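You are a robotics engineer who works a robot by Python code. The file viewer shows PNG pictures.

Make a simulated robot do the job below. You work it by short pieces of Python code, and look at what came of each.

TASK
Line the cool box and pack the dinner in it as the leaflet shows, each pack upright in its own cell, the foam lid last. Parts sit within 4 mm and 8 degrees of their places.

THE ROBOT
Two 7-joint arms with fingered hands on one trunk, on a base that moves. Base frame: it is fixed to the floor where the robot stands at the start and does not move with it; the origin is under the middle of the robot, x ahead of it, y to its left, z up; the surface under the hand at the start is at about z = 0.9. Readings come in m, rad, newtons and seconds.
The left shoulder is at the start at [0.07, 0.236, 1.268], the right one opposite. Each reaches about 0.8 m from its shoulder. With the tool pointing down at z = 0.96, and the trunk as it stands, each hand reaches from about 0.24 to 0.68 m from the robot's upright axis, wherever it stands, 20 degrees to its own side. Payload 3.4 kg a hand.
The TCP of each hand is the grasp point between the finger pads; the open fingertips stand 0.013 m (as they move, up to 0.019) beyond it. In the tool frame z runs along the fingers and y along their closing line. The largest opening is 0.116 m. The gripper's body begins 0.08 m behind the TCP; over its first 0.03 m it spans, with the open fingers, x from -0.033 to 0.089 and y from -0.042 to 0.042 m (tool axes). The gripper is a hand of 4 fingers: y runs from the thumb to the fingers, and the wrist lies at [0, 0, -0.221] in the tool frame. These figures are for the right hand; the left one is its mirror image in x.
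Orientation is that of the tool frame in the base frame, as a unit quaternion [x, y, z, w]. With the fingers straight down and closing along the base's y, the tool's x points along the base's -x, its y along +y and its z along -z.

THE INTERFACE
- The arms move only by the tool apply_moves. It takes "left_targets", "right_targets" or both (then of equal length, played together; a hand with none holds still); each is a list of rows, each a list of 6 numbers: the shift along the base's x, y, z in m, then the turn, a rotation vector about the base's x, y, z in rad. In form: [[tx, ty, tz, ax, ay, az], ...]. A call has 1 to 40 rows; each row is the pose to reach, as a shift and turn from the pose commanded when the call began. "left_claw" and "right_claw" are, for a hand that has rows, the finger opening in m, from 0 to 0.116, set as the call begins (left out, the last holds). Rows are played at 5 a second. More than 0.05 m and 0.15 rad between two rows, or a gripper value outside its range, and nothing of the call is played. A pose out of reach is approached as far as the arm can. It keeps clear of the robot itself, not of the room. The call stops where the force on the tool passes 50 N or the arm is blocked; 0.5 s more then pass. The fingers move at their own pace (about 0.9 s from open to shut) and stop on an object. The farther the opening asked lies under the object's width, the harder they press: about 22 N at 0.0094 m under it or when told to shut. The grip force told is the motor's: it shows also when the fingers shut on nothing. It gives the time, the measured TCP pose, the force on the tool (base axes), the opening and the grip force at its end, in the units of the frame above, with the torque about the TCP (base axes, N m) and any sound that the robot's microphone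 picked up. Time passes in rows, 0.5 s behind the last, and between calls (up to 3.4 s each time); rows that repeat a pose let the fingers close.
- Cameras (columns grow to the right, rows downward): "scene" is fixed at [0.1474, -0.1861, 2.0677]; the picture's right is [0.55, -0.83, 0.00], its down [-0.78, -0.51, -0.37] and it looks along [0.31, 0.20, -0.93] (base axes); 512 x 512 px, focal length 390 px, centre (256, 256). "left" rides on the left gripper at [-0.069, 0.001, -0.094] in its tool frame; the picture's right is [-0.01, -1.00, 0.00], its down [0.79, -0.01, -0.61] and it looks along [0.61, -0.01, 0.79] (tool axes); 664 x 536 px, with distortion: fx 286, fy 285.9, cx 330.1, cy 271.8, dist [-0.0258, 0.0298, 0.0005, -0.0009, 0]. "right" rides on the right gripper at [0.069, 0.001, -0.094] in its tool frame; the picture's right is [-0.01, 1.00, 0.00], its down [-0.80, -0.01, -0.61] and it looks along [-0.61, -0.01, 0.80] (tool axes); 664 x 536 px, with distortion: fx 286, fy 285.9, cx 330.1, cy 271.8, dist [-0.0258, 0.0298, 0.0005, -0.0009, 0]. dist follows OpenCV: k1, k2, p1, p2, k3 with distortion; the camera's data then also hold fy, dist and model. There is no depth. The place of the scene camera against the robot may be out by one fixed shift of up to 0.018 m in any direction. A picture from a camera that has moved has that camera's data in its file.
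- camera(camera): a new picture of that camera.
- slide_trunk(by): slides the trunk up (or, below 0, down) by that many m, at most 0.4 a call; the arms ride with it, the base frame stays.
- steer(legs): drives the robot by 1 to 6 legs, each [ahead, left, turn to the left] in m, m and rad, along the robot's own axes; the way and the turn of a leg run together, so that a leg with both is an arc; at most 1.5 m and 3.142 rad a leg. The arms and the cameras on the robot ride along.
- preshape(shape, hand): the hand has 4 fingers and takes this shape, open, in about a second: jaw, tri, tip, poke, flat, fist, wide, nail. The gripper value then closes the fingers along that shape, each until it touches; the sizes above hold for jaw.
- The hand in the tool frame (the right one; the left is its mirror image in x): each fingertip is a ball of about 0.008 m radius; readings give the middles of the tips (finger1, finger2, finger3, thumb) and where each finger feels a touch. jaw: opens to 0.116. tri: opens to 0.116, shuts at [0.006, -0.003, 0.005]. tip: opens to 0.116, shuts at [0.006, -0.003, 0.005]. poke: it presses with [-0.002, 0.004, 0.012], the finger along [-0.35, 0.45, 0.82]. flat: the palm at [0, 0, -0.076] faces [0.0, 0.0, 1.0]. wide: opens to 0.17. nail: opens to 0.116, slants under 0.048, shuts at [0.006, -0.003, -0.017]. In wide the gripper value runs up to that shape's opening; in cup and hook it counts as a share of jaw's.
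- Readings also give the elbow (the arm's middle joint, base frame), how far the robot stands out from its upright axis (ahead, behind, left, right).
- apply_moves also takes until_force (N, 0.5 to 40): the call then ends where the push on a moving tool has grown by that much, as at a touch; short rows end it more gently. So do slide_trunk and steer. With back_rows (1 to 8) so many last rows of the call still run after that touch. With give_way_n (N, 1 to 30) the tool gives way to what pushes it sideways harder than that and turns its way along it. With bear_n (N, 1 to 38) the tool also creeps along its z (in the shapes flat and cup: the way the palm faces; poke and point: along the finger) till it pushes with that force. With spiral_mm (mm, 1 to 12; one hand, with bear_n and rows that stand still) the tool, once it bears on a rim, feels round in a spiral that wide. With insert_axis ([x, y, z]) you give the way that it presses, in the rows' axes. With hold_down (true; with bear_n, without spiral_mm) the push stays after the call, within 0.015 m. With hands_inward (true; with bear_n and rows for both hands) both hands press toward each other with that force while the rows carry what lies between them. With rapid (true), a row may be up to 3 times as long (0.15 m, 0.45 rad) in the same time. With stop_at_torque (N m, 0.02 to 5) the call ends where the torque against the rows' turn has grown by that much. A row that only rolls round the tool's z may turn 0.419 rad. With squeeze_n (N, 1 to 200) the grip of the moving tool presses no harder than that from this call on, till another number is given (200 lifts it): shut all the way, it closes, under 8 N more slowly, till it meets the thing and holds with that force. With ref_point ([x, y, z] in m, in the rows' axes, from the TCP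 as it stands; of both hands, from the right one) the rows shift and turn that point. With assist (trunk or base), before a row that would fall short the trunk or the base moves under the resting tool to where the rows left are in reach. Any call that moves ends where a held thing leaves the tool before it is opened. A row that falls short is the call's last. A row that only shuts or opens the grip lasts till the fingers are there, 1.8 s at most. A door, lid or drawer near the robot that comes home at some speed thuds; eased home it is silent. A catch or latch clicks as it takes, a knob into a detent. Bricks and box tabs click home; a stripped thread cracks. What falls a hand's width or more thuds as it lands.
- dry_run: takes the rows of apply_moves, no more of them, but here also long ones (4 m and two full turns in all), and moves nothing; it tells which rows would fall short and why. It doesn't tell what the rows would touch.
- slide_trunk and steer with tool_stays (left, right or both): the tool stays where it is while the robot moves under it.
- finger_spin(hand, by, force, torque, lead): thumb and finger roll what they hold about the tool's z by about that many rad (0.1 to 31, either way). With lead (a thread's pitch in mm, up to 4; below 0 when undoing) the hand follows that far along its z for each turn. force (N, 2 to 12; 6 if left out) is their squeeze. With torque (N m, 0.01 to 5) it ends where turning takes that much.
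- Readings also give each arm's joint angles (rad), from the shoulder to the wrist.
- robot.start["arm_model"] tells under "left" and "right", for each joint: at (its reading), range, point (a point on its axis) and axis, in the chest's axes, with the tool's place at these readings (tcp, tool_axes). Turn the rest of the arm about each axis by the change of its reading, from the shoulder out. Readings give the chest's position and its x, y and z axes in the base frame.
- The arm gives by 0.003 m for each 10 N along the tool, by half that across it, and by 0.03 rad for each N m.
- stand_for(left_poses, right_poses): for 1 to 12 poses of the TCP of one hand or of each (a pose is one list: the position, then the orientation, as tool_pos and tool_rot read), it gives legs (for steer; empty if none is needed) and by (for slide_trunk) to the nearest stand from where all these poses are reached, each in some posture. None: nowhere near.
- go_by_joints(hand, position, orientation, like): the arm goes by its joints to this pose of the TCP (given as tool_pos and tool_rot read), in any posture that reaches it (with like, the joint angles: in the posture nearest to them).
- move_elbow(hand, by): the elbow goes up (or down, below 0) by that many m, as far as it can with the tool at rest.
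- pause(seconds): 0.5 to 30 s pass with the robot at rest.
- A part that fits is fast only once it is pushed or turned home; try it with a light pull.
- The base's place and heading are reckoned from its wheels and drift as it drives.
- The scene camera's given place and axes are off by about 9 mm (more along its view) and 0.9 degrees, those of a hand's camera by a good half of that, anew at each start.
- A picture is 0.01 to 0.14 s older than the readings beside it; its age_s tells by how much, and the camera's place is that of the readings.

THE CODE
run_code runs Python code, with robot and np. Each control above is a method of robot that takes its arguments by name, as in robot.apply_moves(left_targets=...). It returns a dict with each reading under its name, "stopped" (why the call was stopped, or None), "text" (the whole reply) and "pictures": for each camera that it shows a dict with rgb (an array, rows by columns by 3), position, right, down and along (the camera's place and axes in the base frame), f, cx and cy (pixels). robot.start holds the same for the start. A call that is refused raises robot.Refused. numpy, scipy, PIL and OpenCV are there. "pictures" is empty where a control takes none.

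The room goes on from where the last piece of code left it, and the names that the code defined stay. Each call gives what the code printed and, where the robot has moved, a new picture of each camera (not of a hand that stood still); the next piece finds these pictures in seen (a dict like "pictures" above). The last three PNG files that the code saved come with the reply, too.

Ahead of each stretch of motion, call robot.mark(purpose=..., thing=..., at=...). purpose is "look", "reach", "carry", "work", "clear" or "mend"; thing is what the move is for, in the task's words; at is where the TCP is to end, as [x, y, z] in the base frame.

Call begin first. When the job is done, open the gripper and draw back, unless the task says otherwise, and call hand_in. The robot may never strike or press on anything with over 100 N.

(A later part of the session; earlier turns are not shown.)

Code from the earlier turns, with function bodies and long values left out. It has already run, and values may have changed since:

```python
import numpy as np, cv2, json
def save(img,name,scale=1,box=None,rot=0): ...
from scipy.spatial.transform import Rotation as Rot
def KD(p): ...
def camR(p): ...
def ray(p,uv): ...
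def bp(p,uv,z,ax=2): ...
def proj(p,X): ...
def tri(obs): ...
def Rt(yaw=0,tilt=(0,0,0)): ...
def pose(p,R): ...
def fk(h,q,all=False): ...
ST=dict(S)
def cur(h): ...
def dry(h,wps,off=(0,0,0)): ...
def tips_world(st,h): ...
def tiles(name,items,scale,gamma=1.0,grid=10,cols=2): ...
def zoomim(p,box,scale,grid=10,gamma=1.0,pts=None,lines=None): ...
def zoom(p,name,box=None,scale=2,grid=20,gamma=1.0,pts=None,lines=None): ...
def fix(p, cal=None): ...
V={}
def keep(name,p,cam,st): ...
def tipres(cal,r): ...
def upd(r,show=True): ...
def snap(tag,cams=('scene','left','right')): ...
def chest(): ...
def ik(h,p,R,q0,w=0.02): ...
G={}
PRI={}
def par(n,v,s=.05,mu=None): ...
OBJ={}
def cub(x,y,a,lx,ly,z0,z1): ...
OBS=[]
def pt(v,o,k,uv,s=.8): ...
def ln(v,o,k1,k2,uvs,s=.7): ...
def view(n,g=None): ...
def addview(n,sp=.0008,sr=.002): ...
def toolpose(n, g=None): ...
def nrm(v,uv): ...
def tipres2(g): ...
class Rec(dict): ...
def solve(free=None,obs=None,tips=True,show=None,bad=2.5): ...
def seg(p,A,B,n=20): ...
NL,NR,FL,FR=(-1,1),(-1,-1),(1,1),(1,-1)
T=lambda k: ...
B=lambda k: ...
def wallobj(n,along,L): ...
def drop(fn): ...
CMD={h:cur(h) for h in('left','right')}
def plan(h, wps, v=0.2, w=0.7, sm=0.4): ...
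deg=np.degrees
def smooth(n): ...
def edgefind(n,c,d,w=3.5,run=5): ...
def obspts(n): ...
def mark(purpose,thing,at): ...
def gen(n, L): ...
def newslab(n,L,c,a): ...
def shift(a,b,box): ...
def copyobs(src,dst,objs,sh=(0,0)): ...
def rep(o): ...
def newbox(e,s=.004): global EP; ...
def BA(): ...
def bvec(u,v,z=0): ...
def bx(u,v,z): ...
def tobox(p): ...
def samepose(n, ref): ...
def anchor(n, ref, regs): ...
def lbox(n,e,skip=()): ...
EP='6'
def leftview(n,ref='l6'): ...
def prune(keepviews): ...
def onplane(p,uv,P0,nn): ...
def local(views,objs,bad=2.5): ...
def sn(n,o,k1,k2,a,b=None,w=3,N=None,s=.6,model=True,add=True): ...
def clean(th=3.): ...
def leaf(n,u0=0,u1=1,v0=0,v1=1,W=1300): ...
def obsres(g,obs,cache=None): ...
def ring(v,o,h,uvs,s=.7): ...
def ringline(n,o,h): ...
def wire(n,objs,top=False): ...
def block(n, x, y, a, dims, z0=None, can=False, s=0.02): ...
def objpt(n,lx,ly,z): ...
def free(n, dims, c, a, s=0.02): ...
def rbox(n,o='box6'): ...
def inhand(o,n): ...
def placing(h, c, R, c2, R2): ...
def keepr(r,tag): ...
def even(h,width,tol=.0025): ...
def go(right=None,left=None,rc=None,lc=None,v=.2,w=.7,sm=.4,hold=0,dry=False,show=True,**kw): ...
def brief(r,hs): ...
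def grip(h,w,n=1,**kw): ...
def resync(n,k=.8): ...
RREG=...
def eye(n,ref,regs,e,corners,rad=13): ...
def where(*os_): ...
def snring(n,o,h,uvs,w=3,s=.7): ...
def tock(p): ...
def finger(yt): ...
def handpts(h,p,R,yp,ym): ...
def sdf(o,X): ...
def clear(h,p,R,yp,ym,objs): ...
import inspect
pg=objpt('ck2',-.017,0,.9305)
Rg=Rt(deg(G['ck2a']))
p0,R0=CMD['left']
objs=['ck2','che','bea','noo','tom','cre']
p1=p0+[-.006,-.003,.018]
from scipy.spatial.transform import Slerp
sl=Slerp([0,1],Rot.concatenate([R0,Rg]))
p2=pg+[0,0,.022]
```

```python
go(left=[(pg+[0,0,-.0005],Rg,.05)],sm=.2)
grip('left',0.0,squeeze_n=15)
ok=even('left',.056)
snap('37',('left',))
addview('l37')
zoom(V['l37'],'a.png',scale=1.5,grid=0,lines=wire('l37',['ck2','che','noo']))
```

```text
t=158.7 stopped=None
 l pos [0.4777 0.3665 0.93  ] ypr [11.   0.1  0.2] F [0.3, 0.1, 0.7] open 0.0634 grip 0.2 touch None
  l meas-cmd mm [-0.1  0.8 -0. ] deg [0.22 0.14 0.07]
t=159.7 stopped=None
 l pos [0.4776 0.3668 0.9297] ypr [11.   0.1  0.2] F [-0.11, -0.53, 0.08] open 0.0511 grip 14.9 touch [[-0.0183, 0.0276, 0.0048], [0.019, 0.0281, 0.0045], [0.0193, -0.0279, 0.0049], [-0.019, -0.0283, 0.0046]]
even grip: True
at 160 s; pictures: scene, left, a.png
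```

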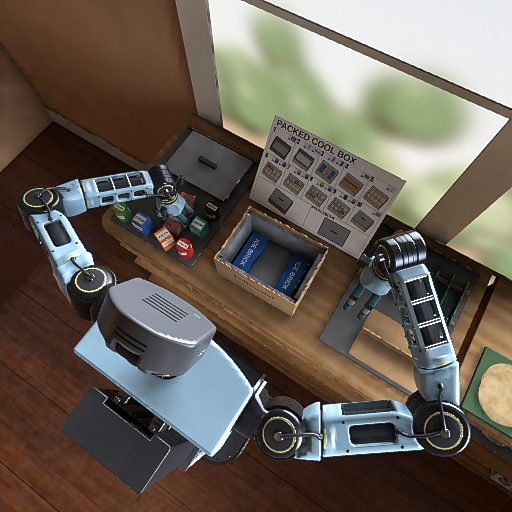

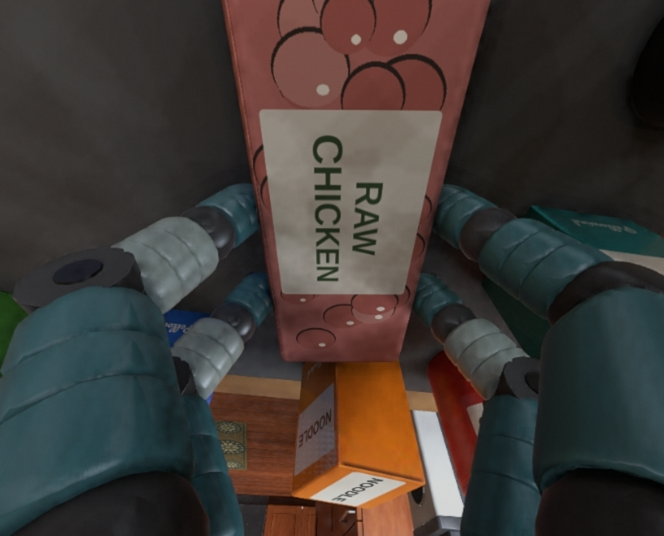

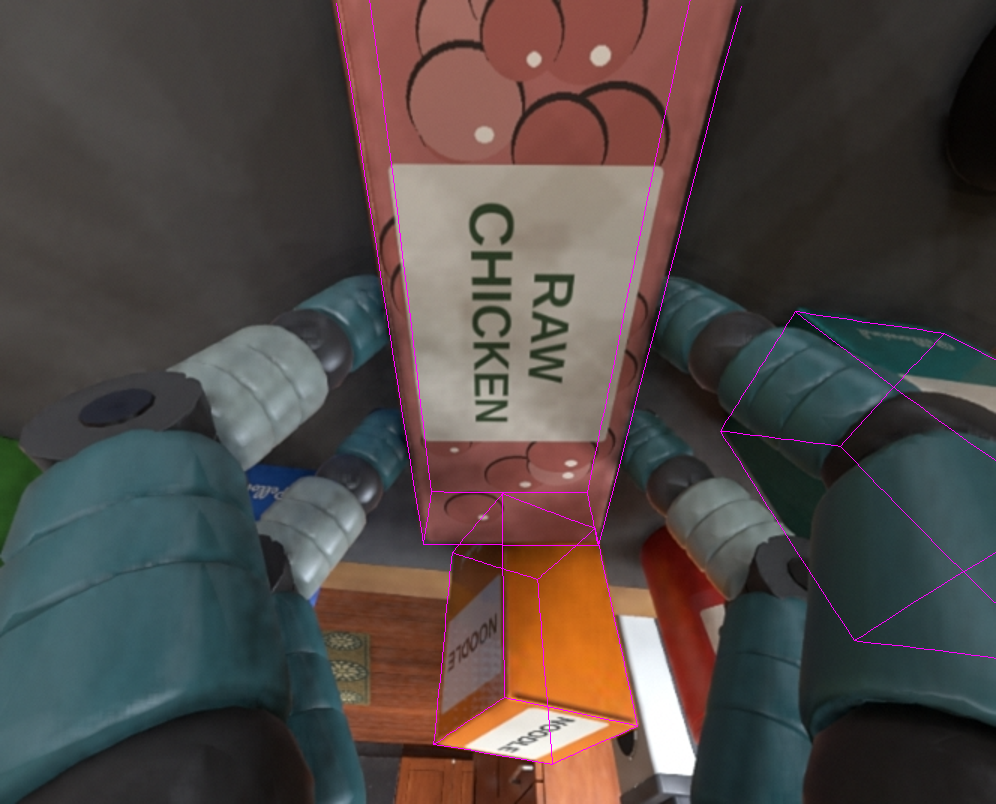

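```python
Rb=Rt(deg(BA()))
ph=bx(-.017,0,1.05)
mark('carry','raw chicken',bx(-.017,0,.939))
p0=CMD['left'][0]
go(left=[(p0+[.008,.003,.02],Rg,.08),(p0+[.012,.003,.09],Rg,.16),(np.array([.49,.30,1.085]),Rt(8)),(bx(-.017,.04,1.085),Rb),(ph,Rb,.12)],v=.22)
even('left',.056)
snap('38')
addview('l38')
zoom(V['l38'],'a.png',scale=1.5,grid=0,lines=wire('l38',['box30','b1g','b2g']))
zoom(V['r38'],'b.png',(200,180,440,420),scale=4,grid=0)
```

```text
t=164.2 stopped=None
 l pos [0.4905 0.0173 1.0504] ypr [2.6 0.2 0.2] F [-0.8, -0.5, -1.1] open 0.0504 grip 14.7 touch [[-0.0185, 0.0282, 0.0048], [0.0185, 0.0279, 0.0053], [0.0193, -0.0282, 0.0032], [-0.0179, -0.0282, 0.0036]]
  l meas-cmd mm [0.4 0.  0.4] deg [ 0.22  0.23 -0.15]
even grip: True
at 164 s; pictures: scene, left, a.png, b.png
```

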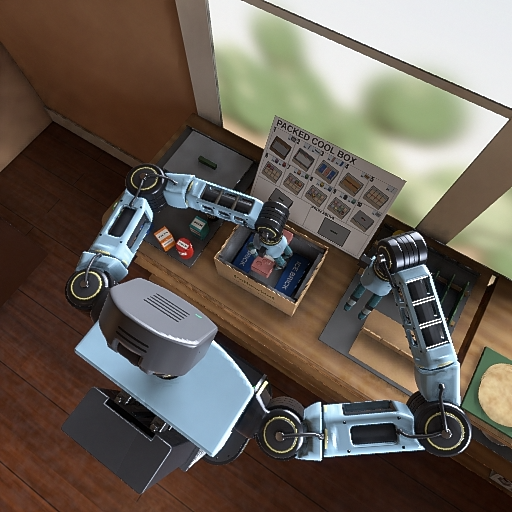

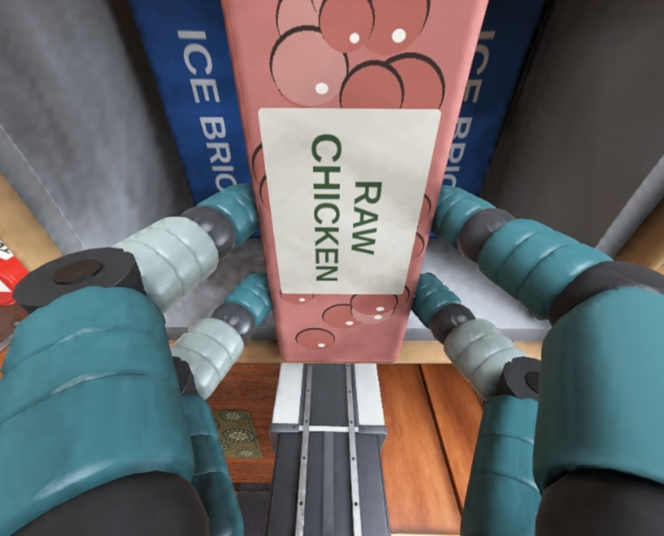

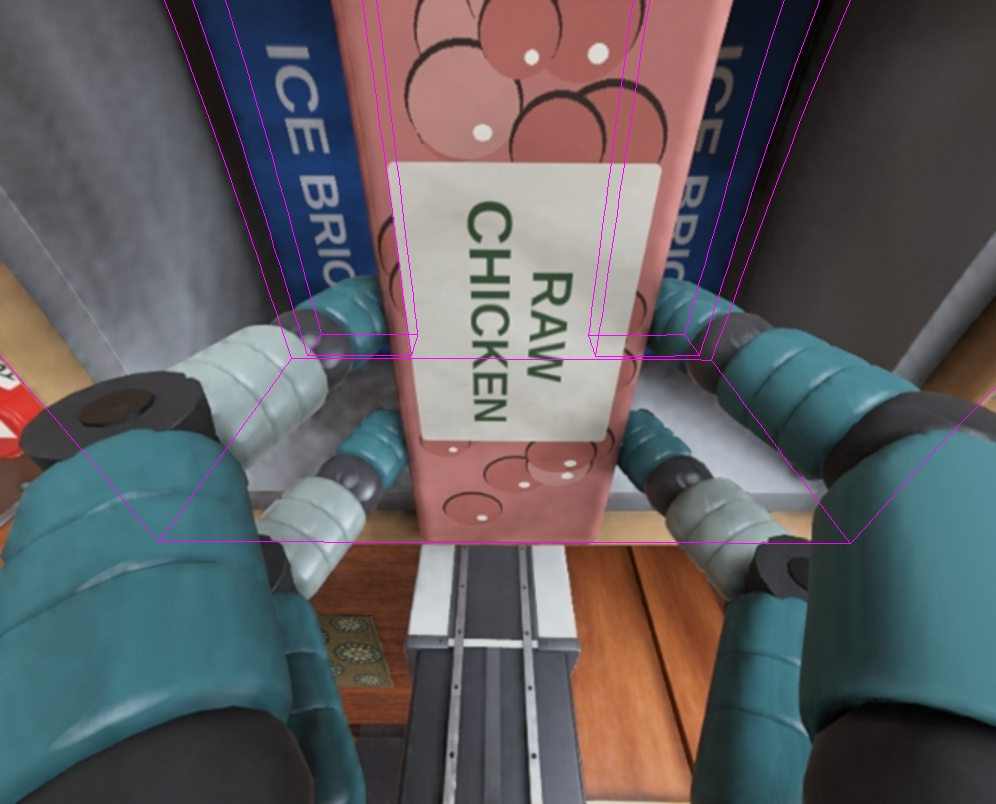

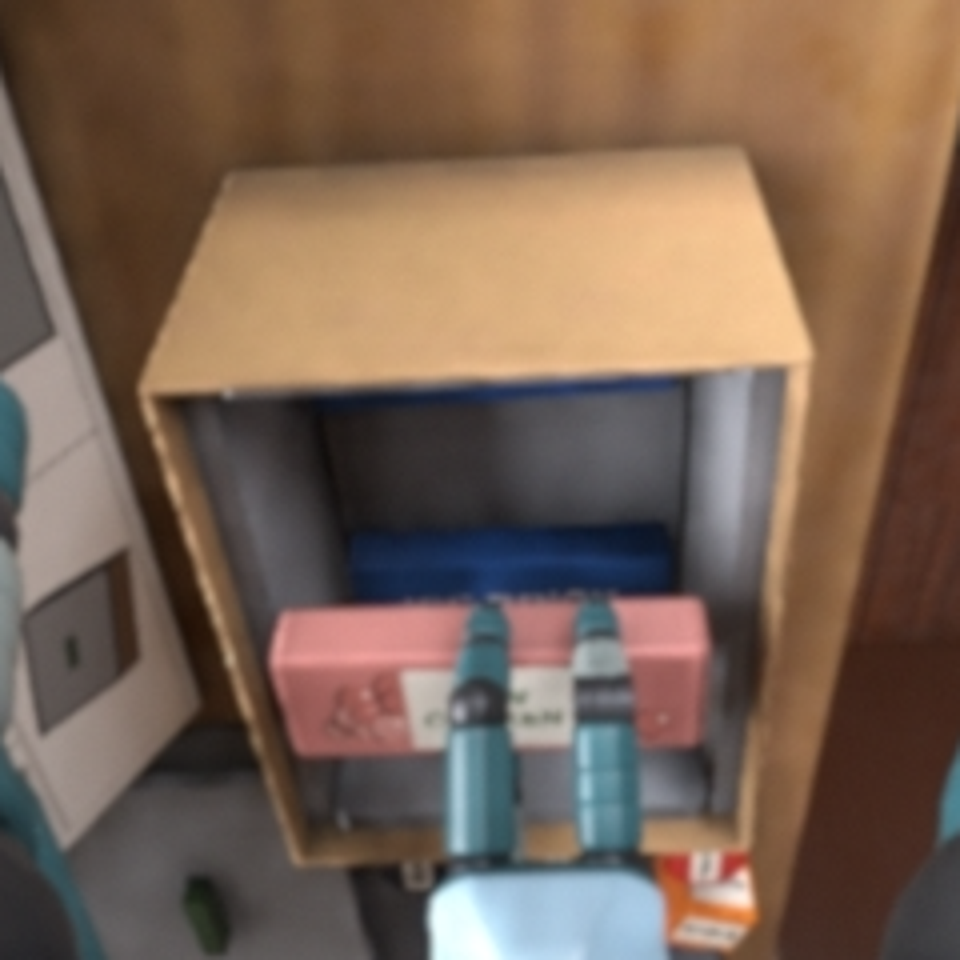

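```python
print([ (o[1],o[2]) for o in OBS if o[0]=='r30'])
print({k:round(G[k],4) for k in G if k in('kl','kw','kh','cl','cw','ch','il','iw','ih')})
f=OBJ['ck2'](G);print(f((1,1,1))-f((-1,-1,0)))
print([k for k in G if '_' not in k and len(k)==2])
eye('r38','r30',RREG,EP,[o[2] for o in OBS if o[0]=='r30' and o[1].startswith('box')])
local(['r38'],[])
```

```text
[('P', (np.float64(0.6853324529886186), np.float64(-0.2908003647884249), np.float64(0.97))), ('P', (np.float64(0.38296430887253374), np.float64(-0.224670931234006), np.float64(0.903))), ('P', (np.float64(0.6509142403498761), np.float64(-0.24814959607974937), np.float64(0.92))), ('P', (np.float64(0.7884742494896355), np.float64(-0.2767594000048178), np.float64(0.96))), ('P', (np.float64(0.7085933736282372), np.float64(-0.1930480337316099), np.float64(0.9299999999999999))), ('P', (np.float64(0.7953537732344518), np.float64(-0.1434212097374522), np.float64(1.08))), ('box30', (1, -1, 0)), ('box30', (-1, -1, 0)), ('box30', (1, -1, 1)), ('box30', (-1, -1, 1)), ('box30', (1, 1, 1)), ('box30', (-1, 1, 1)), ('b1f', (-1, 1, 1)), ('b2f', (-1, 1, 1)), ('b2f', (-1, -1, 0))]
{'ch': np.float64(0.004)}
[0.1363 0.0834 0.022 ]
['ox', 'oy', 'oa', 'bx', 'by', 'ba', 'bw', 'bl', 'zt', 'bz', 'fw', 'fl', 'fz', 'ct', 'wl', 'wt', 'wz', 'sl', 'mt', 'ch', 'Ax', 'Ay', 'Az', 'Aa', 'Ap', 'Ar', 'Bx', 'By', 'Bz', 'Ba', 'Bp', 'Br', 'Fx', 'Fy', 'Fz', 'Fa', 'Fp', 'Fr', 'Cx', 'Cy', 'Cz', 'Ca', 'Cp', 'Cr', 'Dx', 'Dy', 'Dz', 'Da', 'Dp', 'Dr', 'Nx', 'Ny', 'Nz', 'Na', 'Np', 'Nr', 'Hx', 'Hy', 'Hz', 'Ha', 'Hp', 'Hr', 'Ix', 'Iy', 'Iz', 'Ia', 'Ip', 'Ir', 'Jx', 'Jy', 'Jz', 'Ja', 'Jp', 'Jr', 'Lx', 'Ly', 'Lz', 'La', 'Lp', 'Lr', 'iW', 'iL', 'iH', 'kW', 'kL', 'kH', 'dW', 'dL', 'dH', 'hW', 'hL', 'hH', 'jL', 'jW', 'jH', 'Rx', 'Ry', 'Rz', 'Ra', 'Rp', 'Rr']
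  anchor (95, 58, 185, 128) [-0.45  0.09] 0.99
  anchor (385, 120, 450, 170) [-0.25  0.12] 0.97
  anchor (185, 95, 225, 165) [-0.33  0.12] 0.98
  anchor (0, 72, 95, 140) [-0.49  0.11] 0.98
  anchor (140, 160, 200, 196) [-0.24  0.09] 0.99
  anchor (0, 245, 60, 315) [-0.51  0.21] 1.0
  corner (1, -1, 0) [-0.19  0.04] 0.96
  corner (-1, -1, 0) [-0.26  0.06] 0.99
  corner (1, -1, 1) [-0.34  0.07] 0.98
  corner (-1, -1, 1) [-0.38  0.1 ] 0.99
  corner (1, 1, 1) [-0.85  0.17] 0.71
  corner (-1, 1, 1) [-0.15  0.17] 0.99
rms 0.66 n 6
at 164 s; pictures: none, as the robot has not moved
```

```python
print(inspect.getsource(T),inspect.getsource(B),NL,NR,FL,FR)
print({k:round(G[k],4) for k in('iW','iL','iH','kW','kL','kH','dW','dL','dH','hW','hL','hH','jL','jW','jH','zt','mt','fz')})
c=bx(0,0,1.05-.0297+.0205)
free('ck3',('kW','kL','kH') if G['kW']>G['kL'] else ('kL','kW','kH'),bx(0,0,1.0503-.0095),BA())
zoom(V['r38'],'b.png',(250,300,400,390),scale=7,grid=10,lines=wire('r38',['ck3','box30']))
zoom(V['l38'],'a.png',(180,0,520,400),scale=2.5,grid=0,lines=wire('l38',['ck3']))
```

```text
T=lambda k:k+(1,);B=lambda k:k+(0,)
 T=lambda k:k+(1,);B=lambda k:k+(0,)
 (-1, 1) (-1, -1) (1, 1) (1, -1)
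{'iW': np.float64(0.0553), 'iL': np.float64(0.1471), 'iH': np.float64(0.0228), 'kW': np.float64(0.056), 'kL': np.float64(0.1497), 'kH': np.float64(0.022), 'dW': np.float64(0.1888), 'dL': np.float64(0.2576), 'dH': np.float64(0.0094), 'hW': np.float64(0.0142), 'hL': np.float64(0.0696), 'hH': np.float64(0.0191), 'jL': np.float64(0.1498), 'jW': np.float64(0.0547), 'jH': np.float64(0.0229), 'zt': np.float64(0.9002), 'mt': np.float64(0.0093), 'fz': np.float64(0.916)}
at 164 s; pictures: b.png, a.png
```

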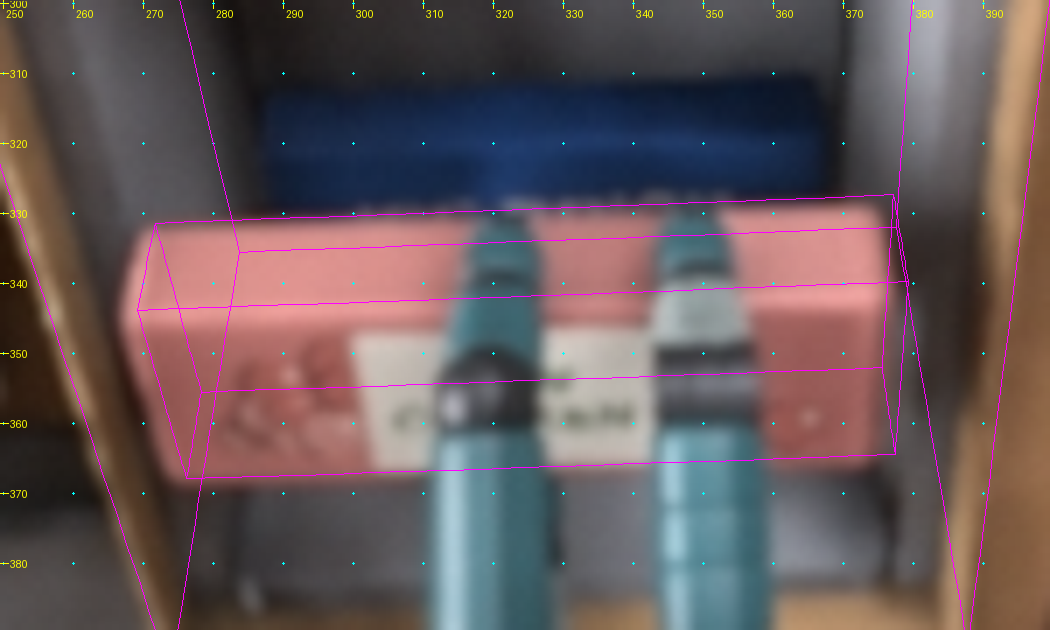

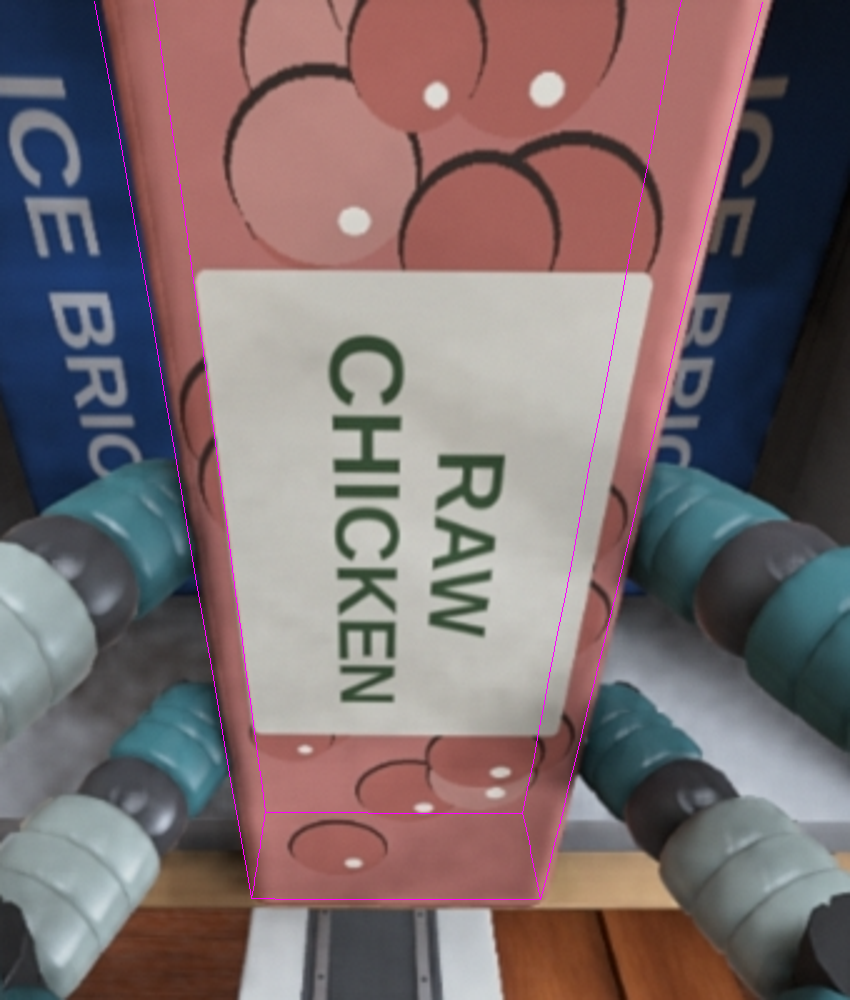

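```python
VERB=True
n='r38'
sn(n,'ck3',B(NR),B(FR),(280,331),(310,330),w=3,model=False)
sn(n,'ck3',B(NR),B(FR),(358,329.5),(370,329),w=3,model=False)
sn(n,'ck3',T(NL),T(FL),(280,369),(298,368.5),w=3,model=False)
sn(n,'ck3',T(NL),T(FL),(361,366.5),(371,366),w=3,model=False)
sn(n,'ck3',T(FR),T(FL),(268,349),(272,364),w=3,model=False)
sn(n,'ck3',T(NR),T(NL),(376,346),(375,362),w=3,model=False)
sn(n,'ck3',B(NR),T(NR),(376,333),(376.5,340),w=3,model=False)
sn(n,'ck3',B(FR),T(FR),(269.5,335),(267.5,342),w=3,model=False)
n='l38'
sn(n,'ck3',T(NL),T(FL),(224,10),(248,165),w=4,model=False)
sn(n,'ck3',T(NR),T(FR),(485,10),(446,165),w=4,model=False)
sn(n,'ck3',T(NL),T(NR),(290,362),(390,362),w=3,model=False)
sn(n,'box30',T(NL),T(NR),(200,362),(275,363),w=3)
sn(n,'box30',T(NL),T(NR),(405,363),(450,363),w=3)
local(['r38','l38'],['ck3'])
c,R=inhand('ck3','l38')
zoom(V['r38'],'b.png',(250,300,400,390),scale=7,grid=10,lines=wire('r38',['ck3','box30']))
zoom(V['l38'],'a.png',(0,0,664,420),scale=1.6,grid=0,lines=wire('l38',['ck3','box30','inn30']))
```

```text
r38 ck3 (-1, -1, 0) (1, -1, 0) [-0.8, -0.5]
   r38 ck3 (-1, -1, 0) (1, -1, 0) [-1.0, -1.3]
   r38 ck3 (-1, 1, 1) (1, 1, 1) [-0.7, -0.7]
   r38 ck3 (-1, 1, 1) (1, 1, 1) [-1.3, -1.2]
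   r38 ck3 (1, -1, 1) (1, 1, 1) [2.8, 2.7]
   r38 ck3 (-1, -1, 1) (-1, 1, 1) [3.0, 4.0]
   r38 ck3 (-1, -1, 0) (-1, -1, 1) [2.5]
   r38 ck3 (1, -1, 0) (1, -1, 1) [2.1]
   l38 ck3 (-1, 1, 1) (1, 1, 1) [3.1, 2.5, 1.9]
   l38 ck3 (-1, -1, 1) (1, -1, 1) [3.5, 2.8, 2.8]
   l38 ck3 (-1, 1, 1) (-1, -1, 1) [3.5, 3.7, 3.9]
   l38 box30 (-1, 1, 1) (-1, -1, 1) [0.4, 1.1, 1.2]
   l38 box30 (-1, 1, 1) (-1, -1, 1) [1.5, 1.6]
rms 0.79 n 18
ck3x=0.5105(0.4) ck3y=0.0179(0.5) ck3z=1.0426(0.3) ck3a=0.0519(4.6) ck3p=0.0255(4.9) ck3r=-0.0023(9.4)
tool [0.4923 0.0172 1.0514] cmd [0.4901 0.0173 1.05  ] in hand [-18.2  -0.3   8.8] obj in box [   3.4   -0.4 1042.6] ypr [ 0.19  1.46 -0.13]
at 164 s; pictures: b.png, a.png
```

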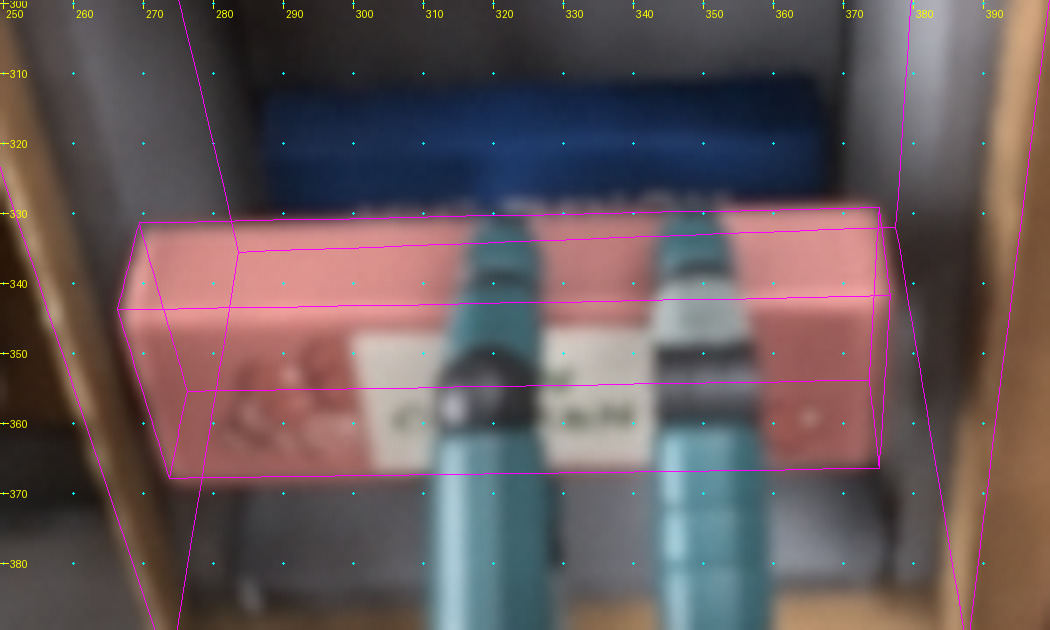

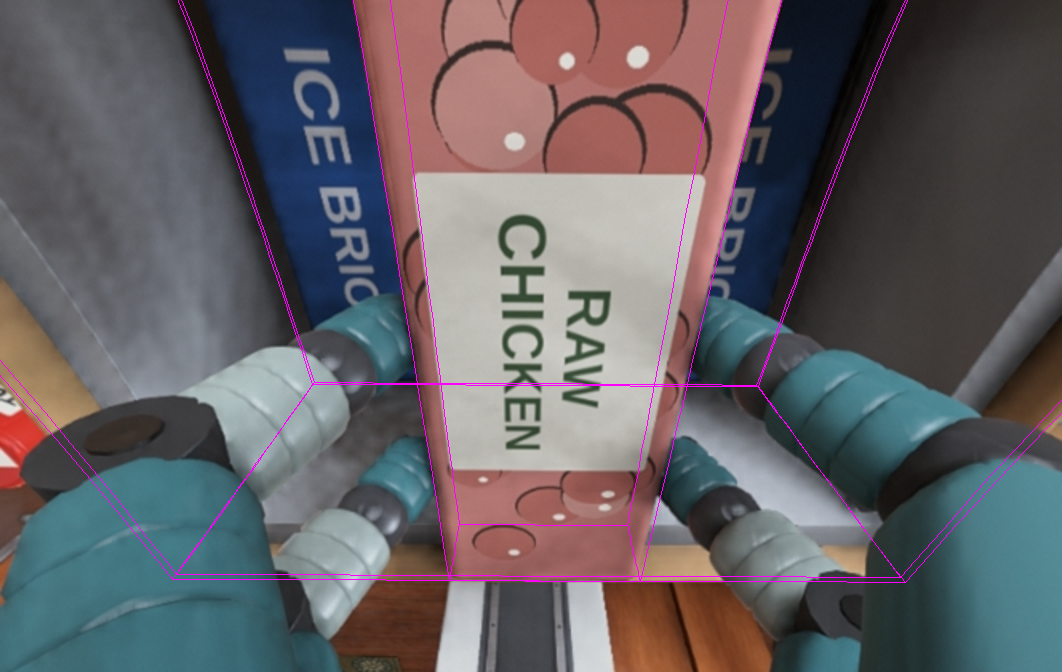

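```python
pt_=CMD['left'][0]+bvec(-.003,.0004,0);pt_[2]=.9365
tp=pt_+np.array([.0022,0,.0014])
for o in(.036,.038,.039,.04): print(o,clear('left',tp,Rb,o,o,['b1g','b2g']))
X,r=handpts('left',tp,Rb,.036,.036);U=np.array([tobox(x) for x in X]);print('max u',(U[:,0]+r).max(),'at z',U[np.argmax(U[:,0]+r),2])
where('b1g','b2g')
```

```text
0.036 {'b1g': 0.2, 'b2g': 0.6}
0.038 {'b1g': -1.4, 'b2g': -1.0}
0.039 {'b1g': -2.2, 'b2g': -1.7}
0.04 {'b1g': -2.9, 'b2g': -2.5}
max u 0.07119740260542508 at z 1.0239
b1g [  1.8 -74.6] yaw 1.1
b2g [ 1.4 75.6] yaw 0.03
at 164 s; pictures: none, as the robot has not moved
```

```python
pt_[2]=.9385
go(left=[(pt_+[0,0,.06],Rb,.12),(pt_+[0,0,.012],Rb,.08)],sm=.3)
r=go(left=[(pt_,Rb,.025)],sm=0,until_force=3)
print(ST['left_ft_force'],ST['left_touch'])
snap('39')
zoom(V['l39'],'a.png',scale=1.5,grid=0)
zoom(V['r39'],'b.png',(230,240,430,410),scale=5,grid=0,gamma=.7)
```

```text
t=166.3 stopped=None
 l pos [0.4867 0.018  0.952 ] ypr [2.6 0.3 0.2] F [-0.2, -0.6, -2.0] open 0.0504 grip 14.9 touch [[-0.0192, 0.0274, 0.0046], [0.0189, 0.0278, 0.0045], [0.019, -0.0277, 0.0041], [-0.0177, -0.0282, 0.0042]]
  l meas-cmd mm [-0.4  0.5  1.5] deg [ 0.22  0.35 -0.15]
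t=167.6 stopped=None
 l pos [0.487  0.0182 0.9395] ypr [2.6 0.2 0.2] F [-0.6, 0.1, -2.0] open 0.0504 grip 14.7 touch [[-0.0188, 0.0286, 0.0049], [0.0186, 0.028, 0.0042], [0.0181, -0.0284, 0.0039], [-0.0179, -0.0277, 0.0038]]
  l meas-cmd mm [-0.1  0.7  1. ] deg [ 0.22  0.23 -0.15]
[-0.6, 0.1, -2.0] [[-0.0188, 0.0286, 0.0049], [0.0186, 0.028, 0.0042], [0.0181, -0.0284, 0.0039], [-0.0179, -0.0277, 0.0038]]
at 168 s; pictures: scene, left, a.png, b.png
```

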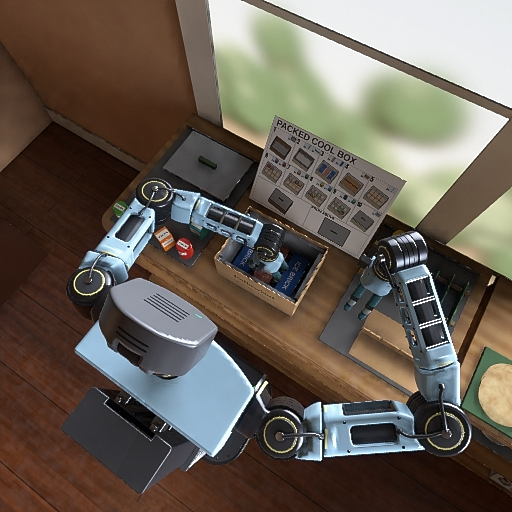

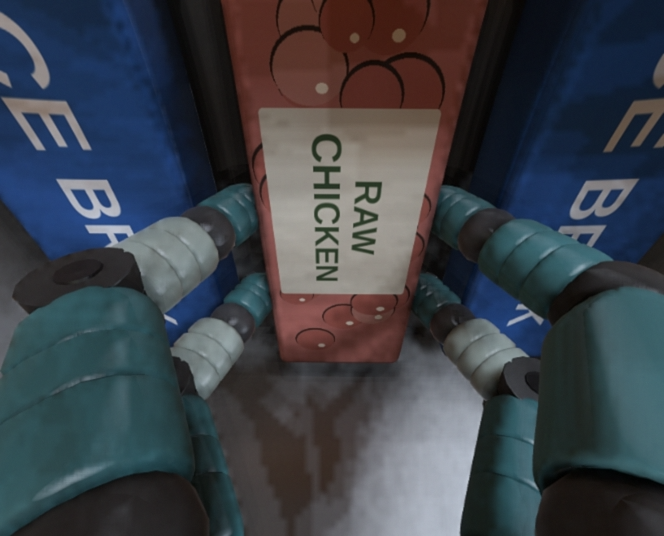

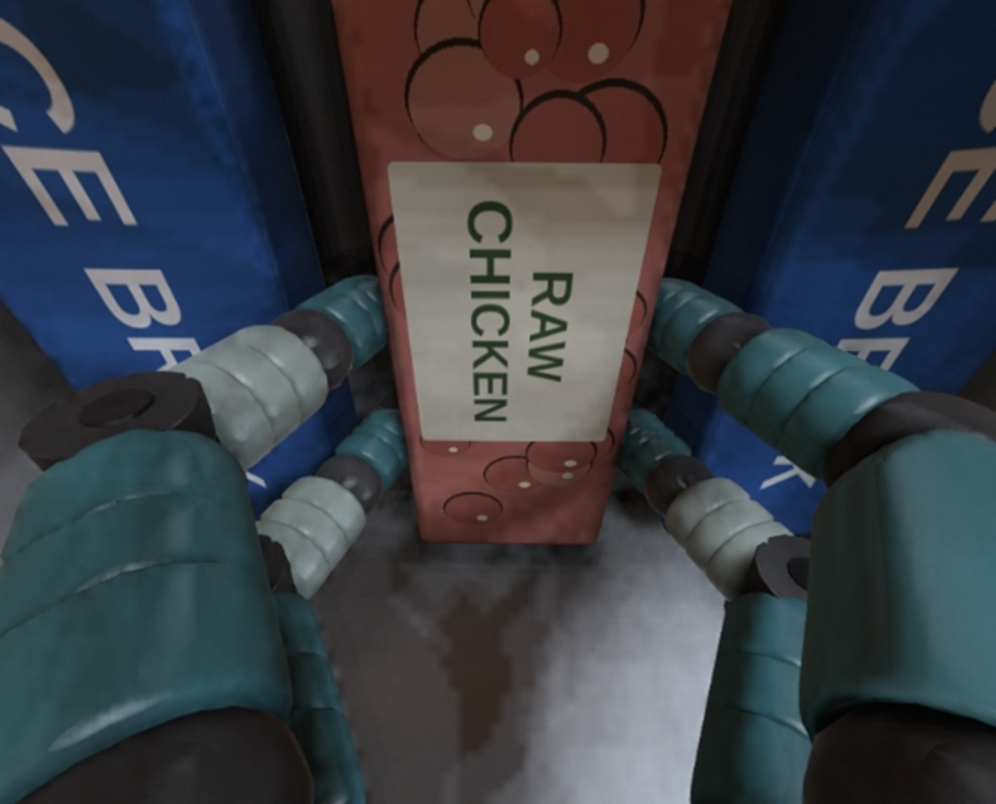

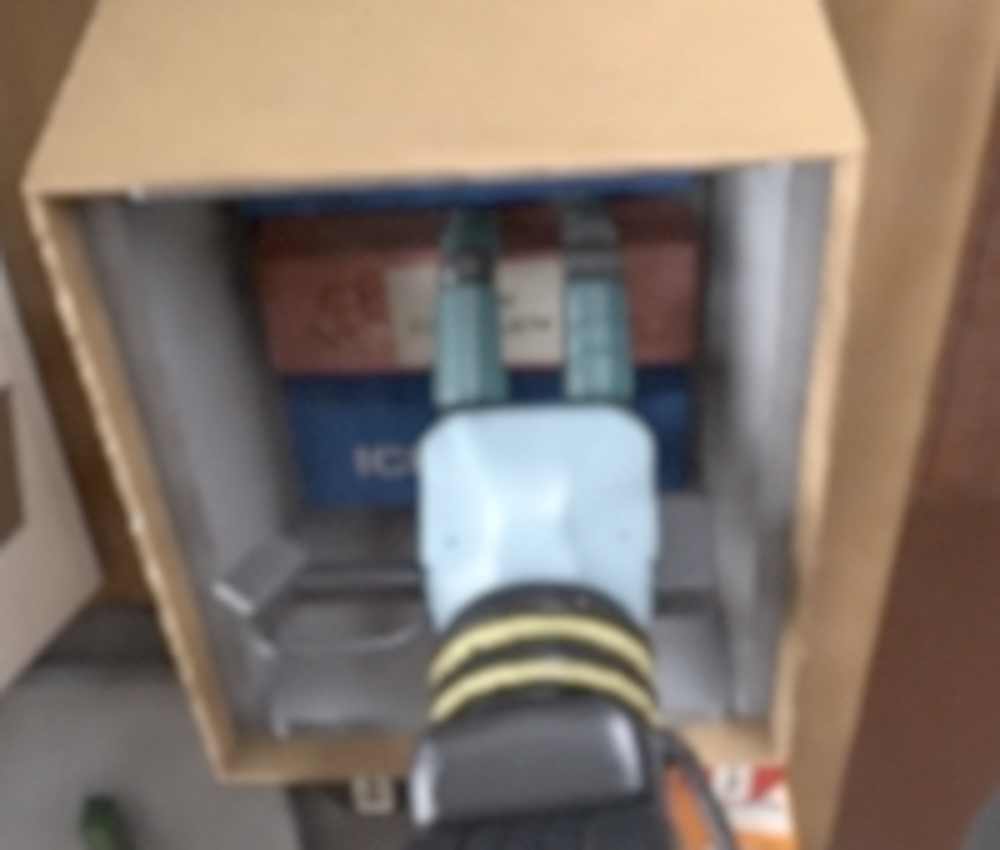

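```python
mark('clear','raw chicken',pt_+[0,0,.06])
go(left=[(pt_+[0,0,-.001],Rb,.02)],sm=0,lc=.059,hold=2)
print([l for l in ST['text'].split('\n') if 'fingertips' in l])
if ST['left_opening']>.056:
    go(left=[(pt_+[0,0,.02],Rb,.05),(pt_+[0,0,.11],Rb,.15)],sm=.3)
snap('40')
zoom(V['l40'],'a.png',scale=1.5,grid=0)
zoom(V['r40'],'b.png',(230,240,430,410),scale=5,grid=0,gamma=.7)
```

```text
t=168.9 stopped=None
 l pos [0.4887 0.0185 0.9379] ypr [2.6 0.2 0.2] F [-0.04, -0.18, -0.36] open 0.0568 grip 0.1 touch [[-0.0186, 0.0481, -0.0043], None, None, [-0.0183, -0.0484, -0.0039]]
  l meas-cmd mm [1.6 1.  0.4] deg [ 0.22  0.23 -0.15]
['left_fingertips: [[-0.0188, 0.0373, 0.0051], [0.0197, 0.0376, 0.005], [0.0192, -0.0373, 0.0034], [-0.0183, -0.037, 0.0043]]', 'right_fingertips: [[0.0195, 0.0657, 0.005], [-0.0191, 0.0665, 0.0045], [-0.0187, -0.0666, 0.005], [0.019, -0.066, 0.0044]]']
t=170.9 stopped=None
 l pos [0.4873 0.0171 1.0494] ypr [2.6 0.2 0.1] F [0.4, -0.3, 0.2] open 0.0588 grip 0.1 touch None
  l meas-cmd mm [ 0.2 -0.4  0.9] deg [ 0.11  0.23 -0.15]
at 171 s; pictures: scene, left, a.png, b.png
```

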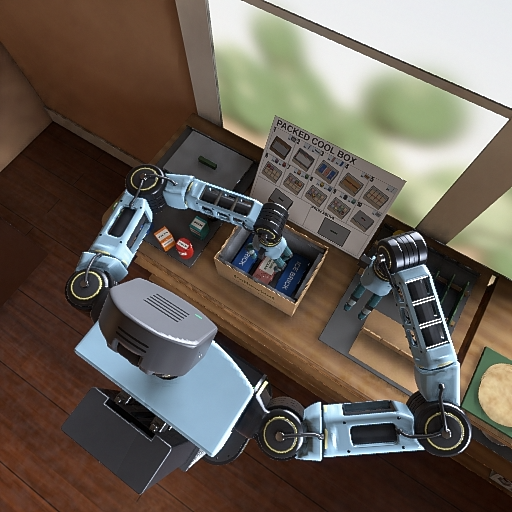

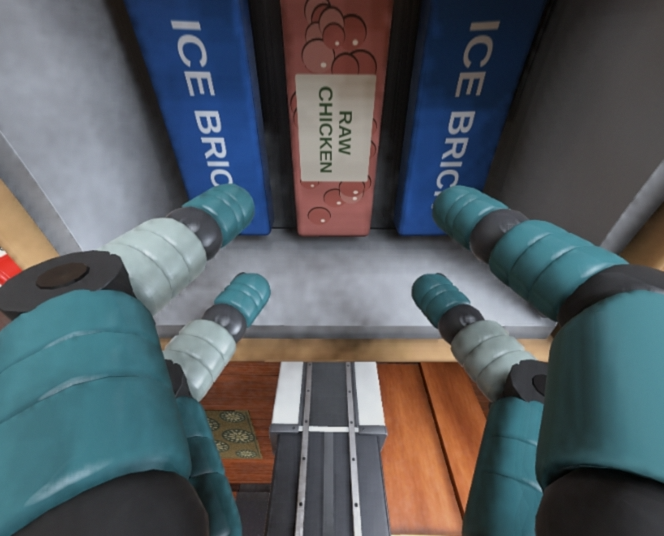

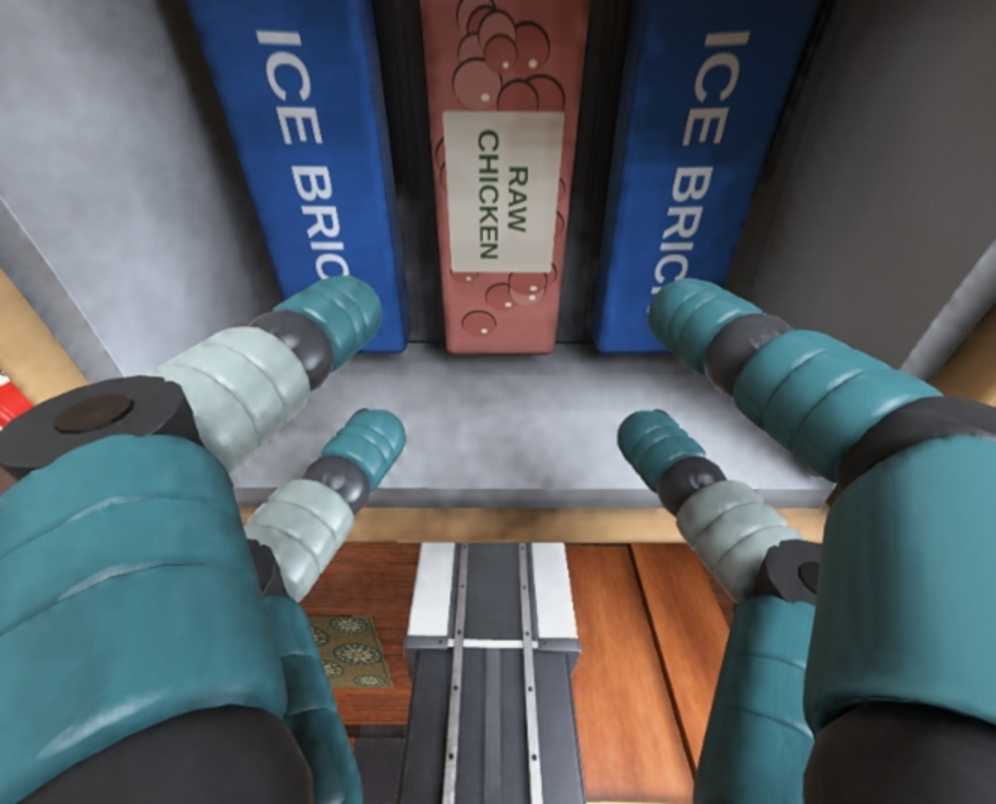

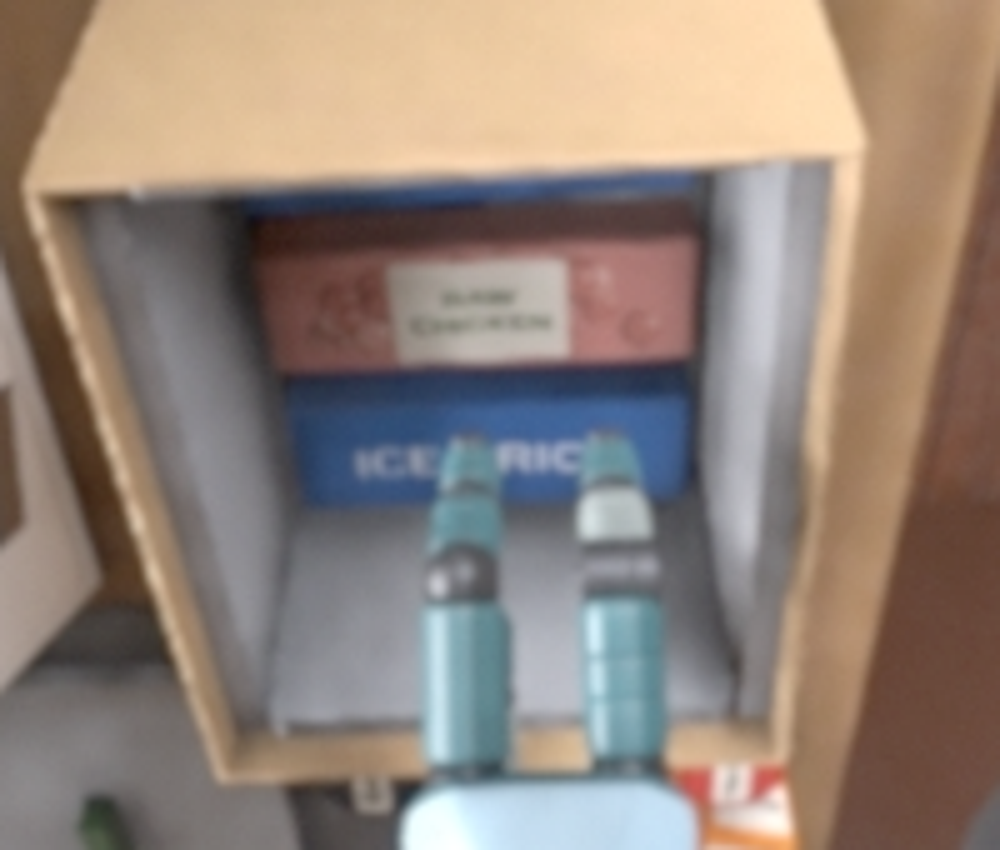

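```python
eye('r40','r30',RREG,EP,[(1,-1,0),(-1,-1,0),(1,-1,1),(-1,-1,1),(1,1,1),(-1,1,1)])
addview('l40')
block('ck4',*bx(0,0,0)[:2],BA(),('kL','kW','kH'),z0=.917);PRI['ck4z']=(.917,.0007)
local(['r40'],[])
zoom(V['l40'],'a.png',(100,0,580,380),scale=2.2,grid=20,lines=wire('l40',['ck4','b1g','b2g','box30'],top=True))
zoom(V['r40'],'b.png',(260,265,400,360),scale=7,grid=10,gamma=.7,lines=wire('r40',['ck4','b1g','b2g'],top=True))
```

```text
anchor (95, 58, 185, 128) [-0.43  0.15] 0.99
  anchor (385, 120, 450, 170) [-0.26  0.14] 0.97
  anchor (185, 95, 225, 165) [-0.3   0.22] 0.98
  anchor (0, 72, 95, 140) [-0.45  0.15] 0.98
  anchor (140, 160, 200, 196) [-0.27  0.14] 0.99
  anchor (0, 245, 60, 315) [-0.51  0.2 ] 1.0
  corner (1, -1, 0) [-0.22  0.08] 0.96
  corner (-1, -1, 0) [-0.25  0.18] 0.99
  corner (1, -1, 1) [-0.37  0.08] 0.99
  corner (-1, -1, 1) [-0.41  0.08] 0.99
  corner (1, 1, 1) [-0.55 -0.17] 0.73
  corner (-1, 1, 1) [-0.15  0.22] 0.99
rms 0.57 n 6
at 171 s; pictures: a.png, b.png
```

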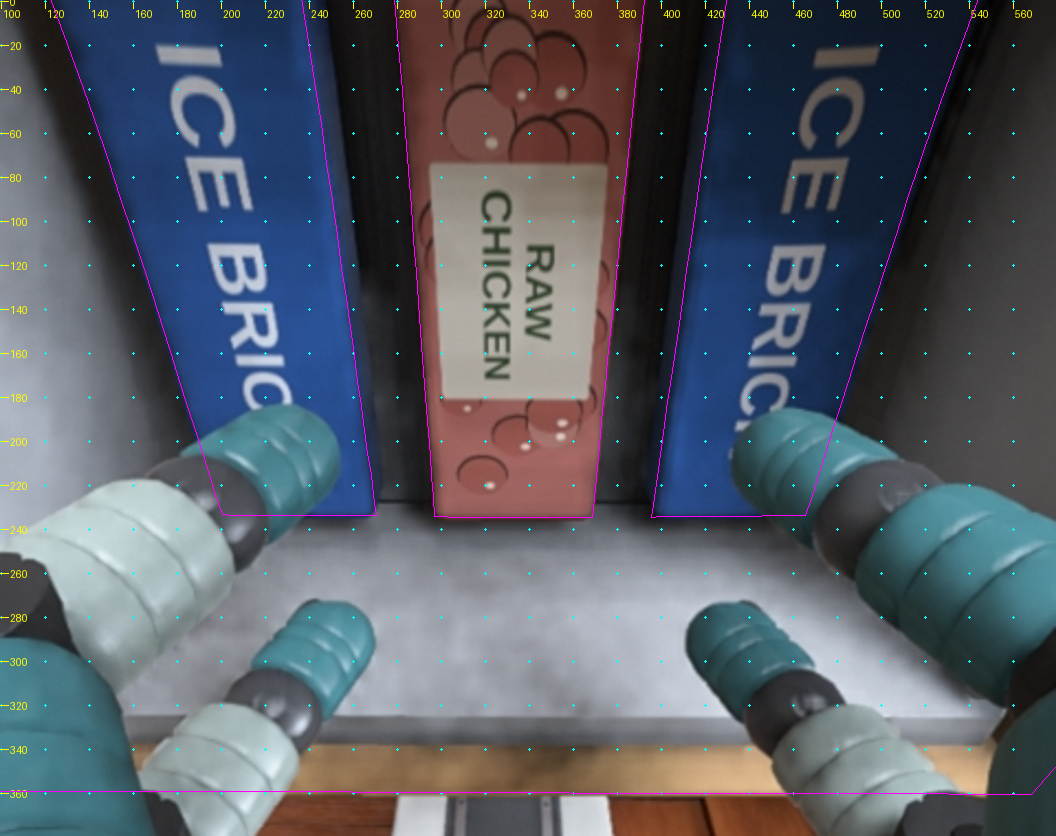

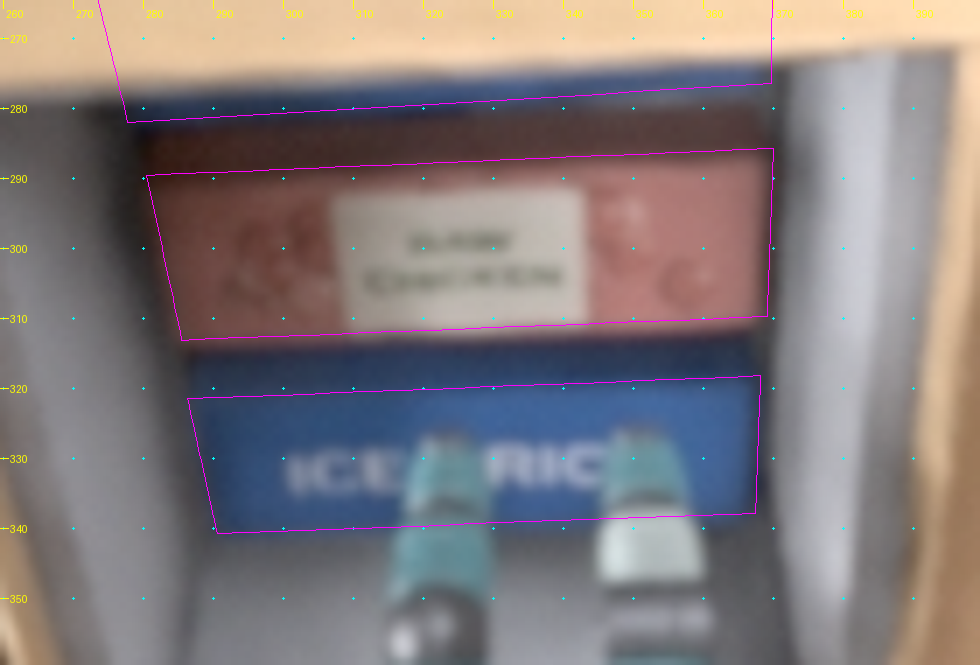

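```python
for n in V:
    if V[n]['cam']=='right':
        p=V[n];print(n,np.round(p['position'],3),np.round(p['along'],2),np.round(proj(p,[.5,-.42,.93])),n+'_0' in G)
tiles('a.png',[(V[n],(0,0,664,536)) for n in('r0','r1','r3','r4')],1.2,grid=0)
tiles('b.png',[(V[n],(0,0,664,536)) for n in('r8','r11','r14','r15')],1.2,grid=0)
```

```text
r0 [ 0.464 -0.197  1.279] [ 0.61 -0.   -0.8 ] [116.  99.] True
r1 [ 0.524 -0.197  1.28 ] [ 0.61 -0.01 -0.79] [83. 17.] True
r2 [ 0.525 -0.197  1.28 ] [ 0.61 -0.   -0.8 ] [81. 15.] False
r3 [ 0.591 -0.463  1.193] [ 0.   0.6 -0.8] [440. 122.] True
r4 [ 0.591 -0.463  1.12 ] [ 0.01  0.6  -0.8 ] [477. 142.] True
r5 [ 0.596 -0.05   1.261] [-0.01  0.6  -0.8 ] [  486307. -2265839.] True
r6 [ 0.595 -0.05   1.146] [-0.03  0.6  -0.8 ] [-138004.  527428.] True
r7 [ 0.599 -0.05   1.145] [-0.02  0.6  -0.8 ] [-130974.  447190.] False
r8 [ 0.504 -0.244  1.18 ] [ 0.6   0.01 -0.8 ] [66. 35.] True
r9 [ 0.424 -0.056  1.262] [-0.03  0.6  -0.8 ] [ -250423. -2089044.] True
r10 [ 0.424 -0.056  1.146] [-0.04  0.6  -0.8 ] [ 51497. 386098.] True
r11 [ 0.615 -0.332  1.168] [ 0.61  0.   -0.79] [  19. -571.] True
r12 [0.405 0.132 1.261] [ 0.6   0.02 -0.8 ] [-322.  107.] True
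r13 [0.407 0.134 1.145] [ 0.6   0.03 -0.8 ] [-1375.    76.] True
r14 [ 0.413 -0.105  1.256] [ 0.61  0.02 -0.79] [ 27. 140.] True
r15 [ 0.41  -0.114  1.143] [ 0.61  0.02 -0.79] [-110.  177.] False
r16 [ 0.5   -0.319  1.294] [ 0.01  0.61 -0.79] [ 327. -126.] False
r17 [ 0.499 -0.319  1.294] [ 0.01  0.61 -0.79] [ 326. -125.] False
r18 [ 0.499 -0.319  1.294] [ 0.01  0.61 -0.79] [ 326. -125.] True
r21 [ 0.499 -0.32   1.295] [ 0.01  0.61 -0.79] [ 326. -125.] True
r23 [ 0.499 -0.32   1.295] [ 0.01  0.61 -0.79] [ 325. -124.] False
r24 [ 0.498 -0.317  1.294] [ 0.01  0.61 -0.79] [ 325. -131.] False
r27 [ 0.499 -0.32   1.294] [ 0.01  0.61 -0.79] [ 326. -122.] False
r29 [ 0.496 -0.32   1.294] [ 0.01  0.61 -0.79] [ 323. -125.] False
r30 [ 0.499 -0.319  1.294] [ 0.01  0.61 -0.79] [ 326. -125.] True
r31 [ 0.499 -0.319  1.294] [ 0.01  0.61 -0.79] [ 326. -125.] True
r32 [ 0.498 -0.32   1.295] [ 0.01  0.61 -0.79] [ 324. -124.] False
r33 [ 0.5   -0.317  1.295] [ 0.01  0.61 -0.79] [ 327. -131.] False
r35 [ 0.5   -0.317  1.295] [ 0.01  0.61 -0.79] [ 327. -131.] False
r38 [ 0.499 -0.319  1.294] [ 0.01  0.61 -0.79] [ 326. -125.] True
r39 [ 0.5   -0.32   1.293] [ 0.01  0.61 -0.79] [ 327. -125.] False
r40 [ 0.499 -0.319  1.294] [ 0.01  0.61 -0.79] [ 326. -125.] True
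at 171 s; pictures: a.png, b.png
```

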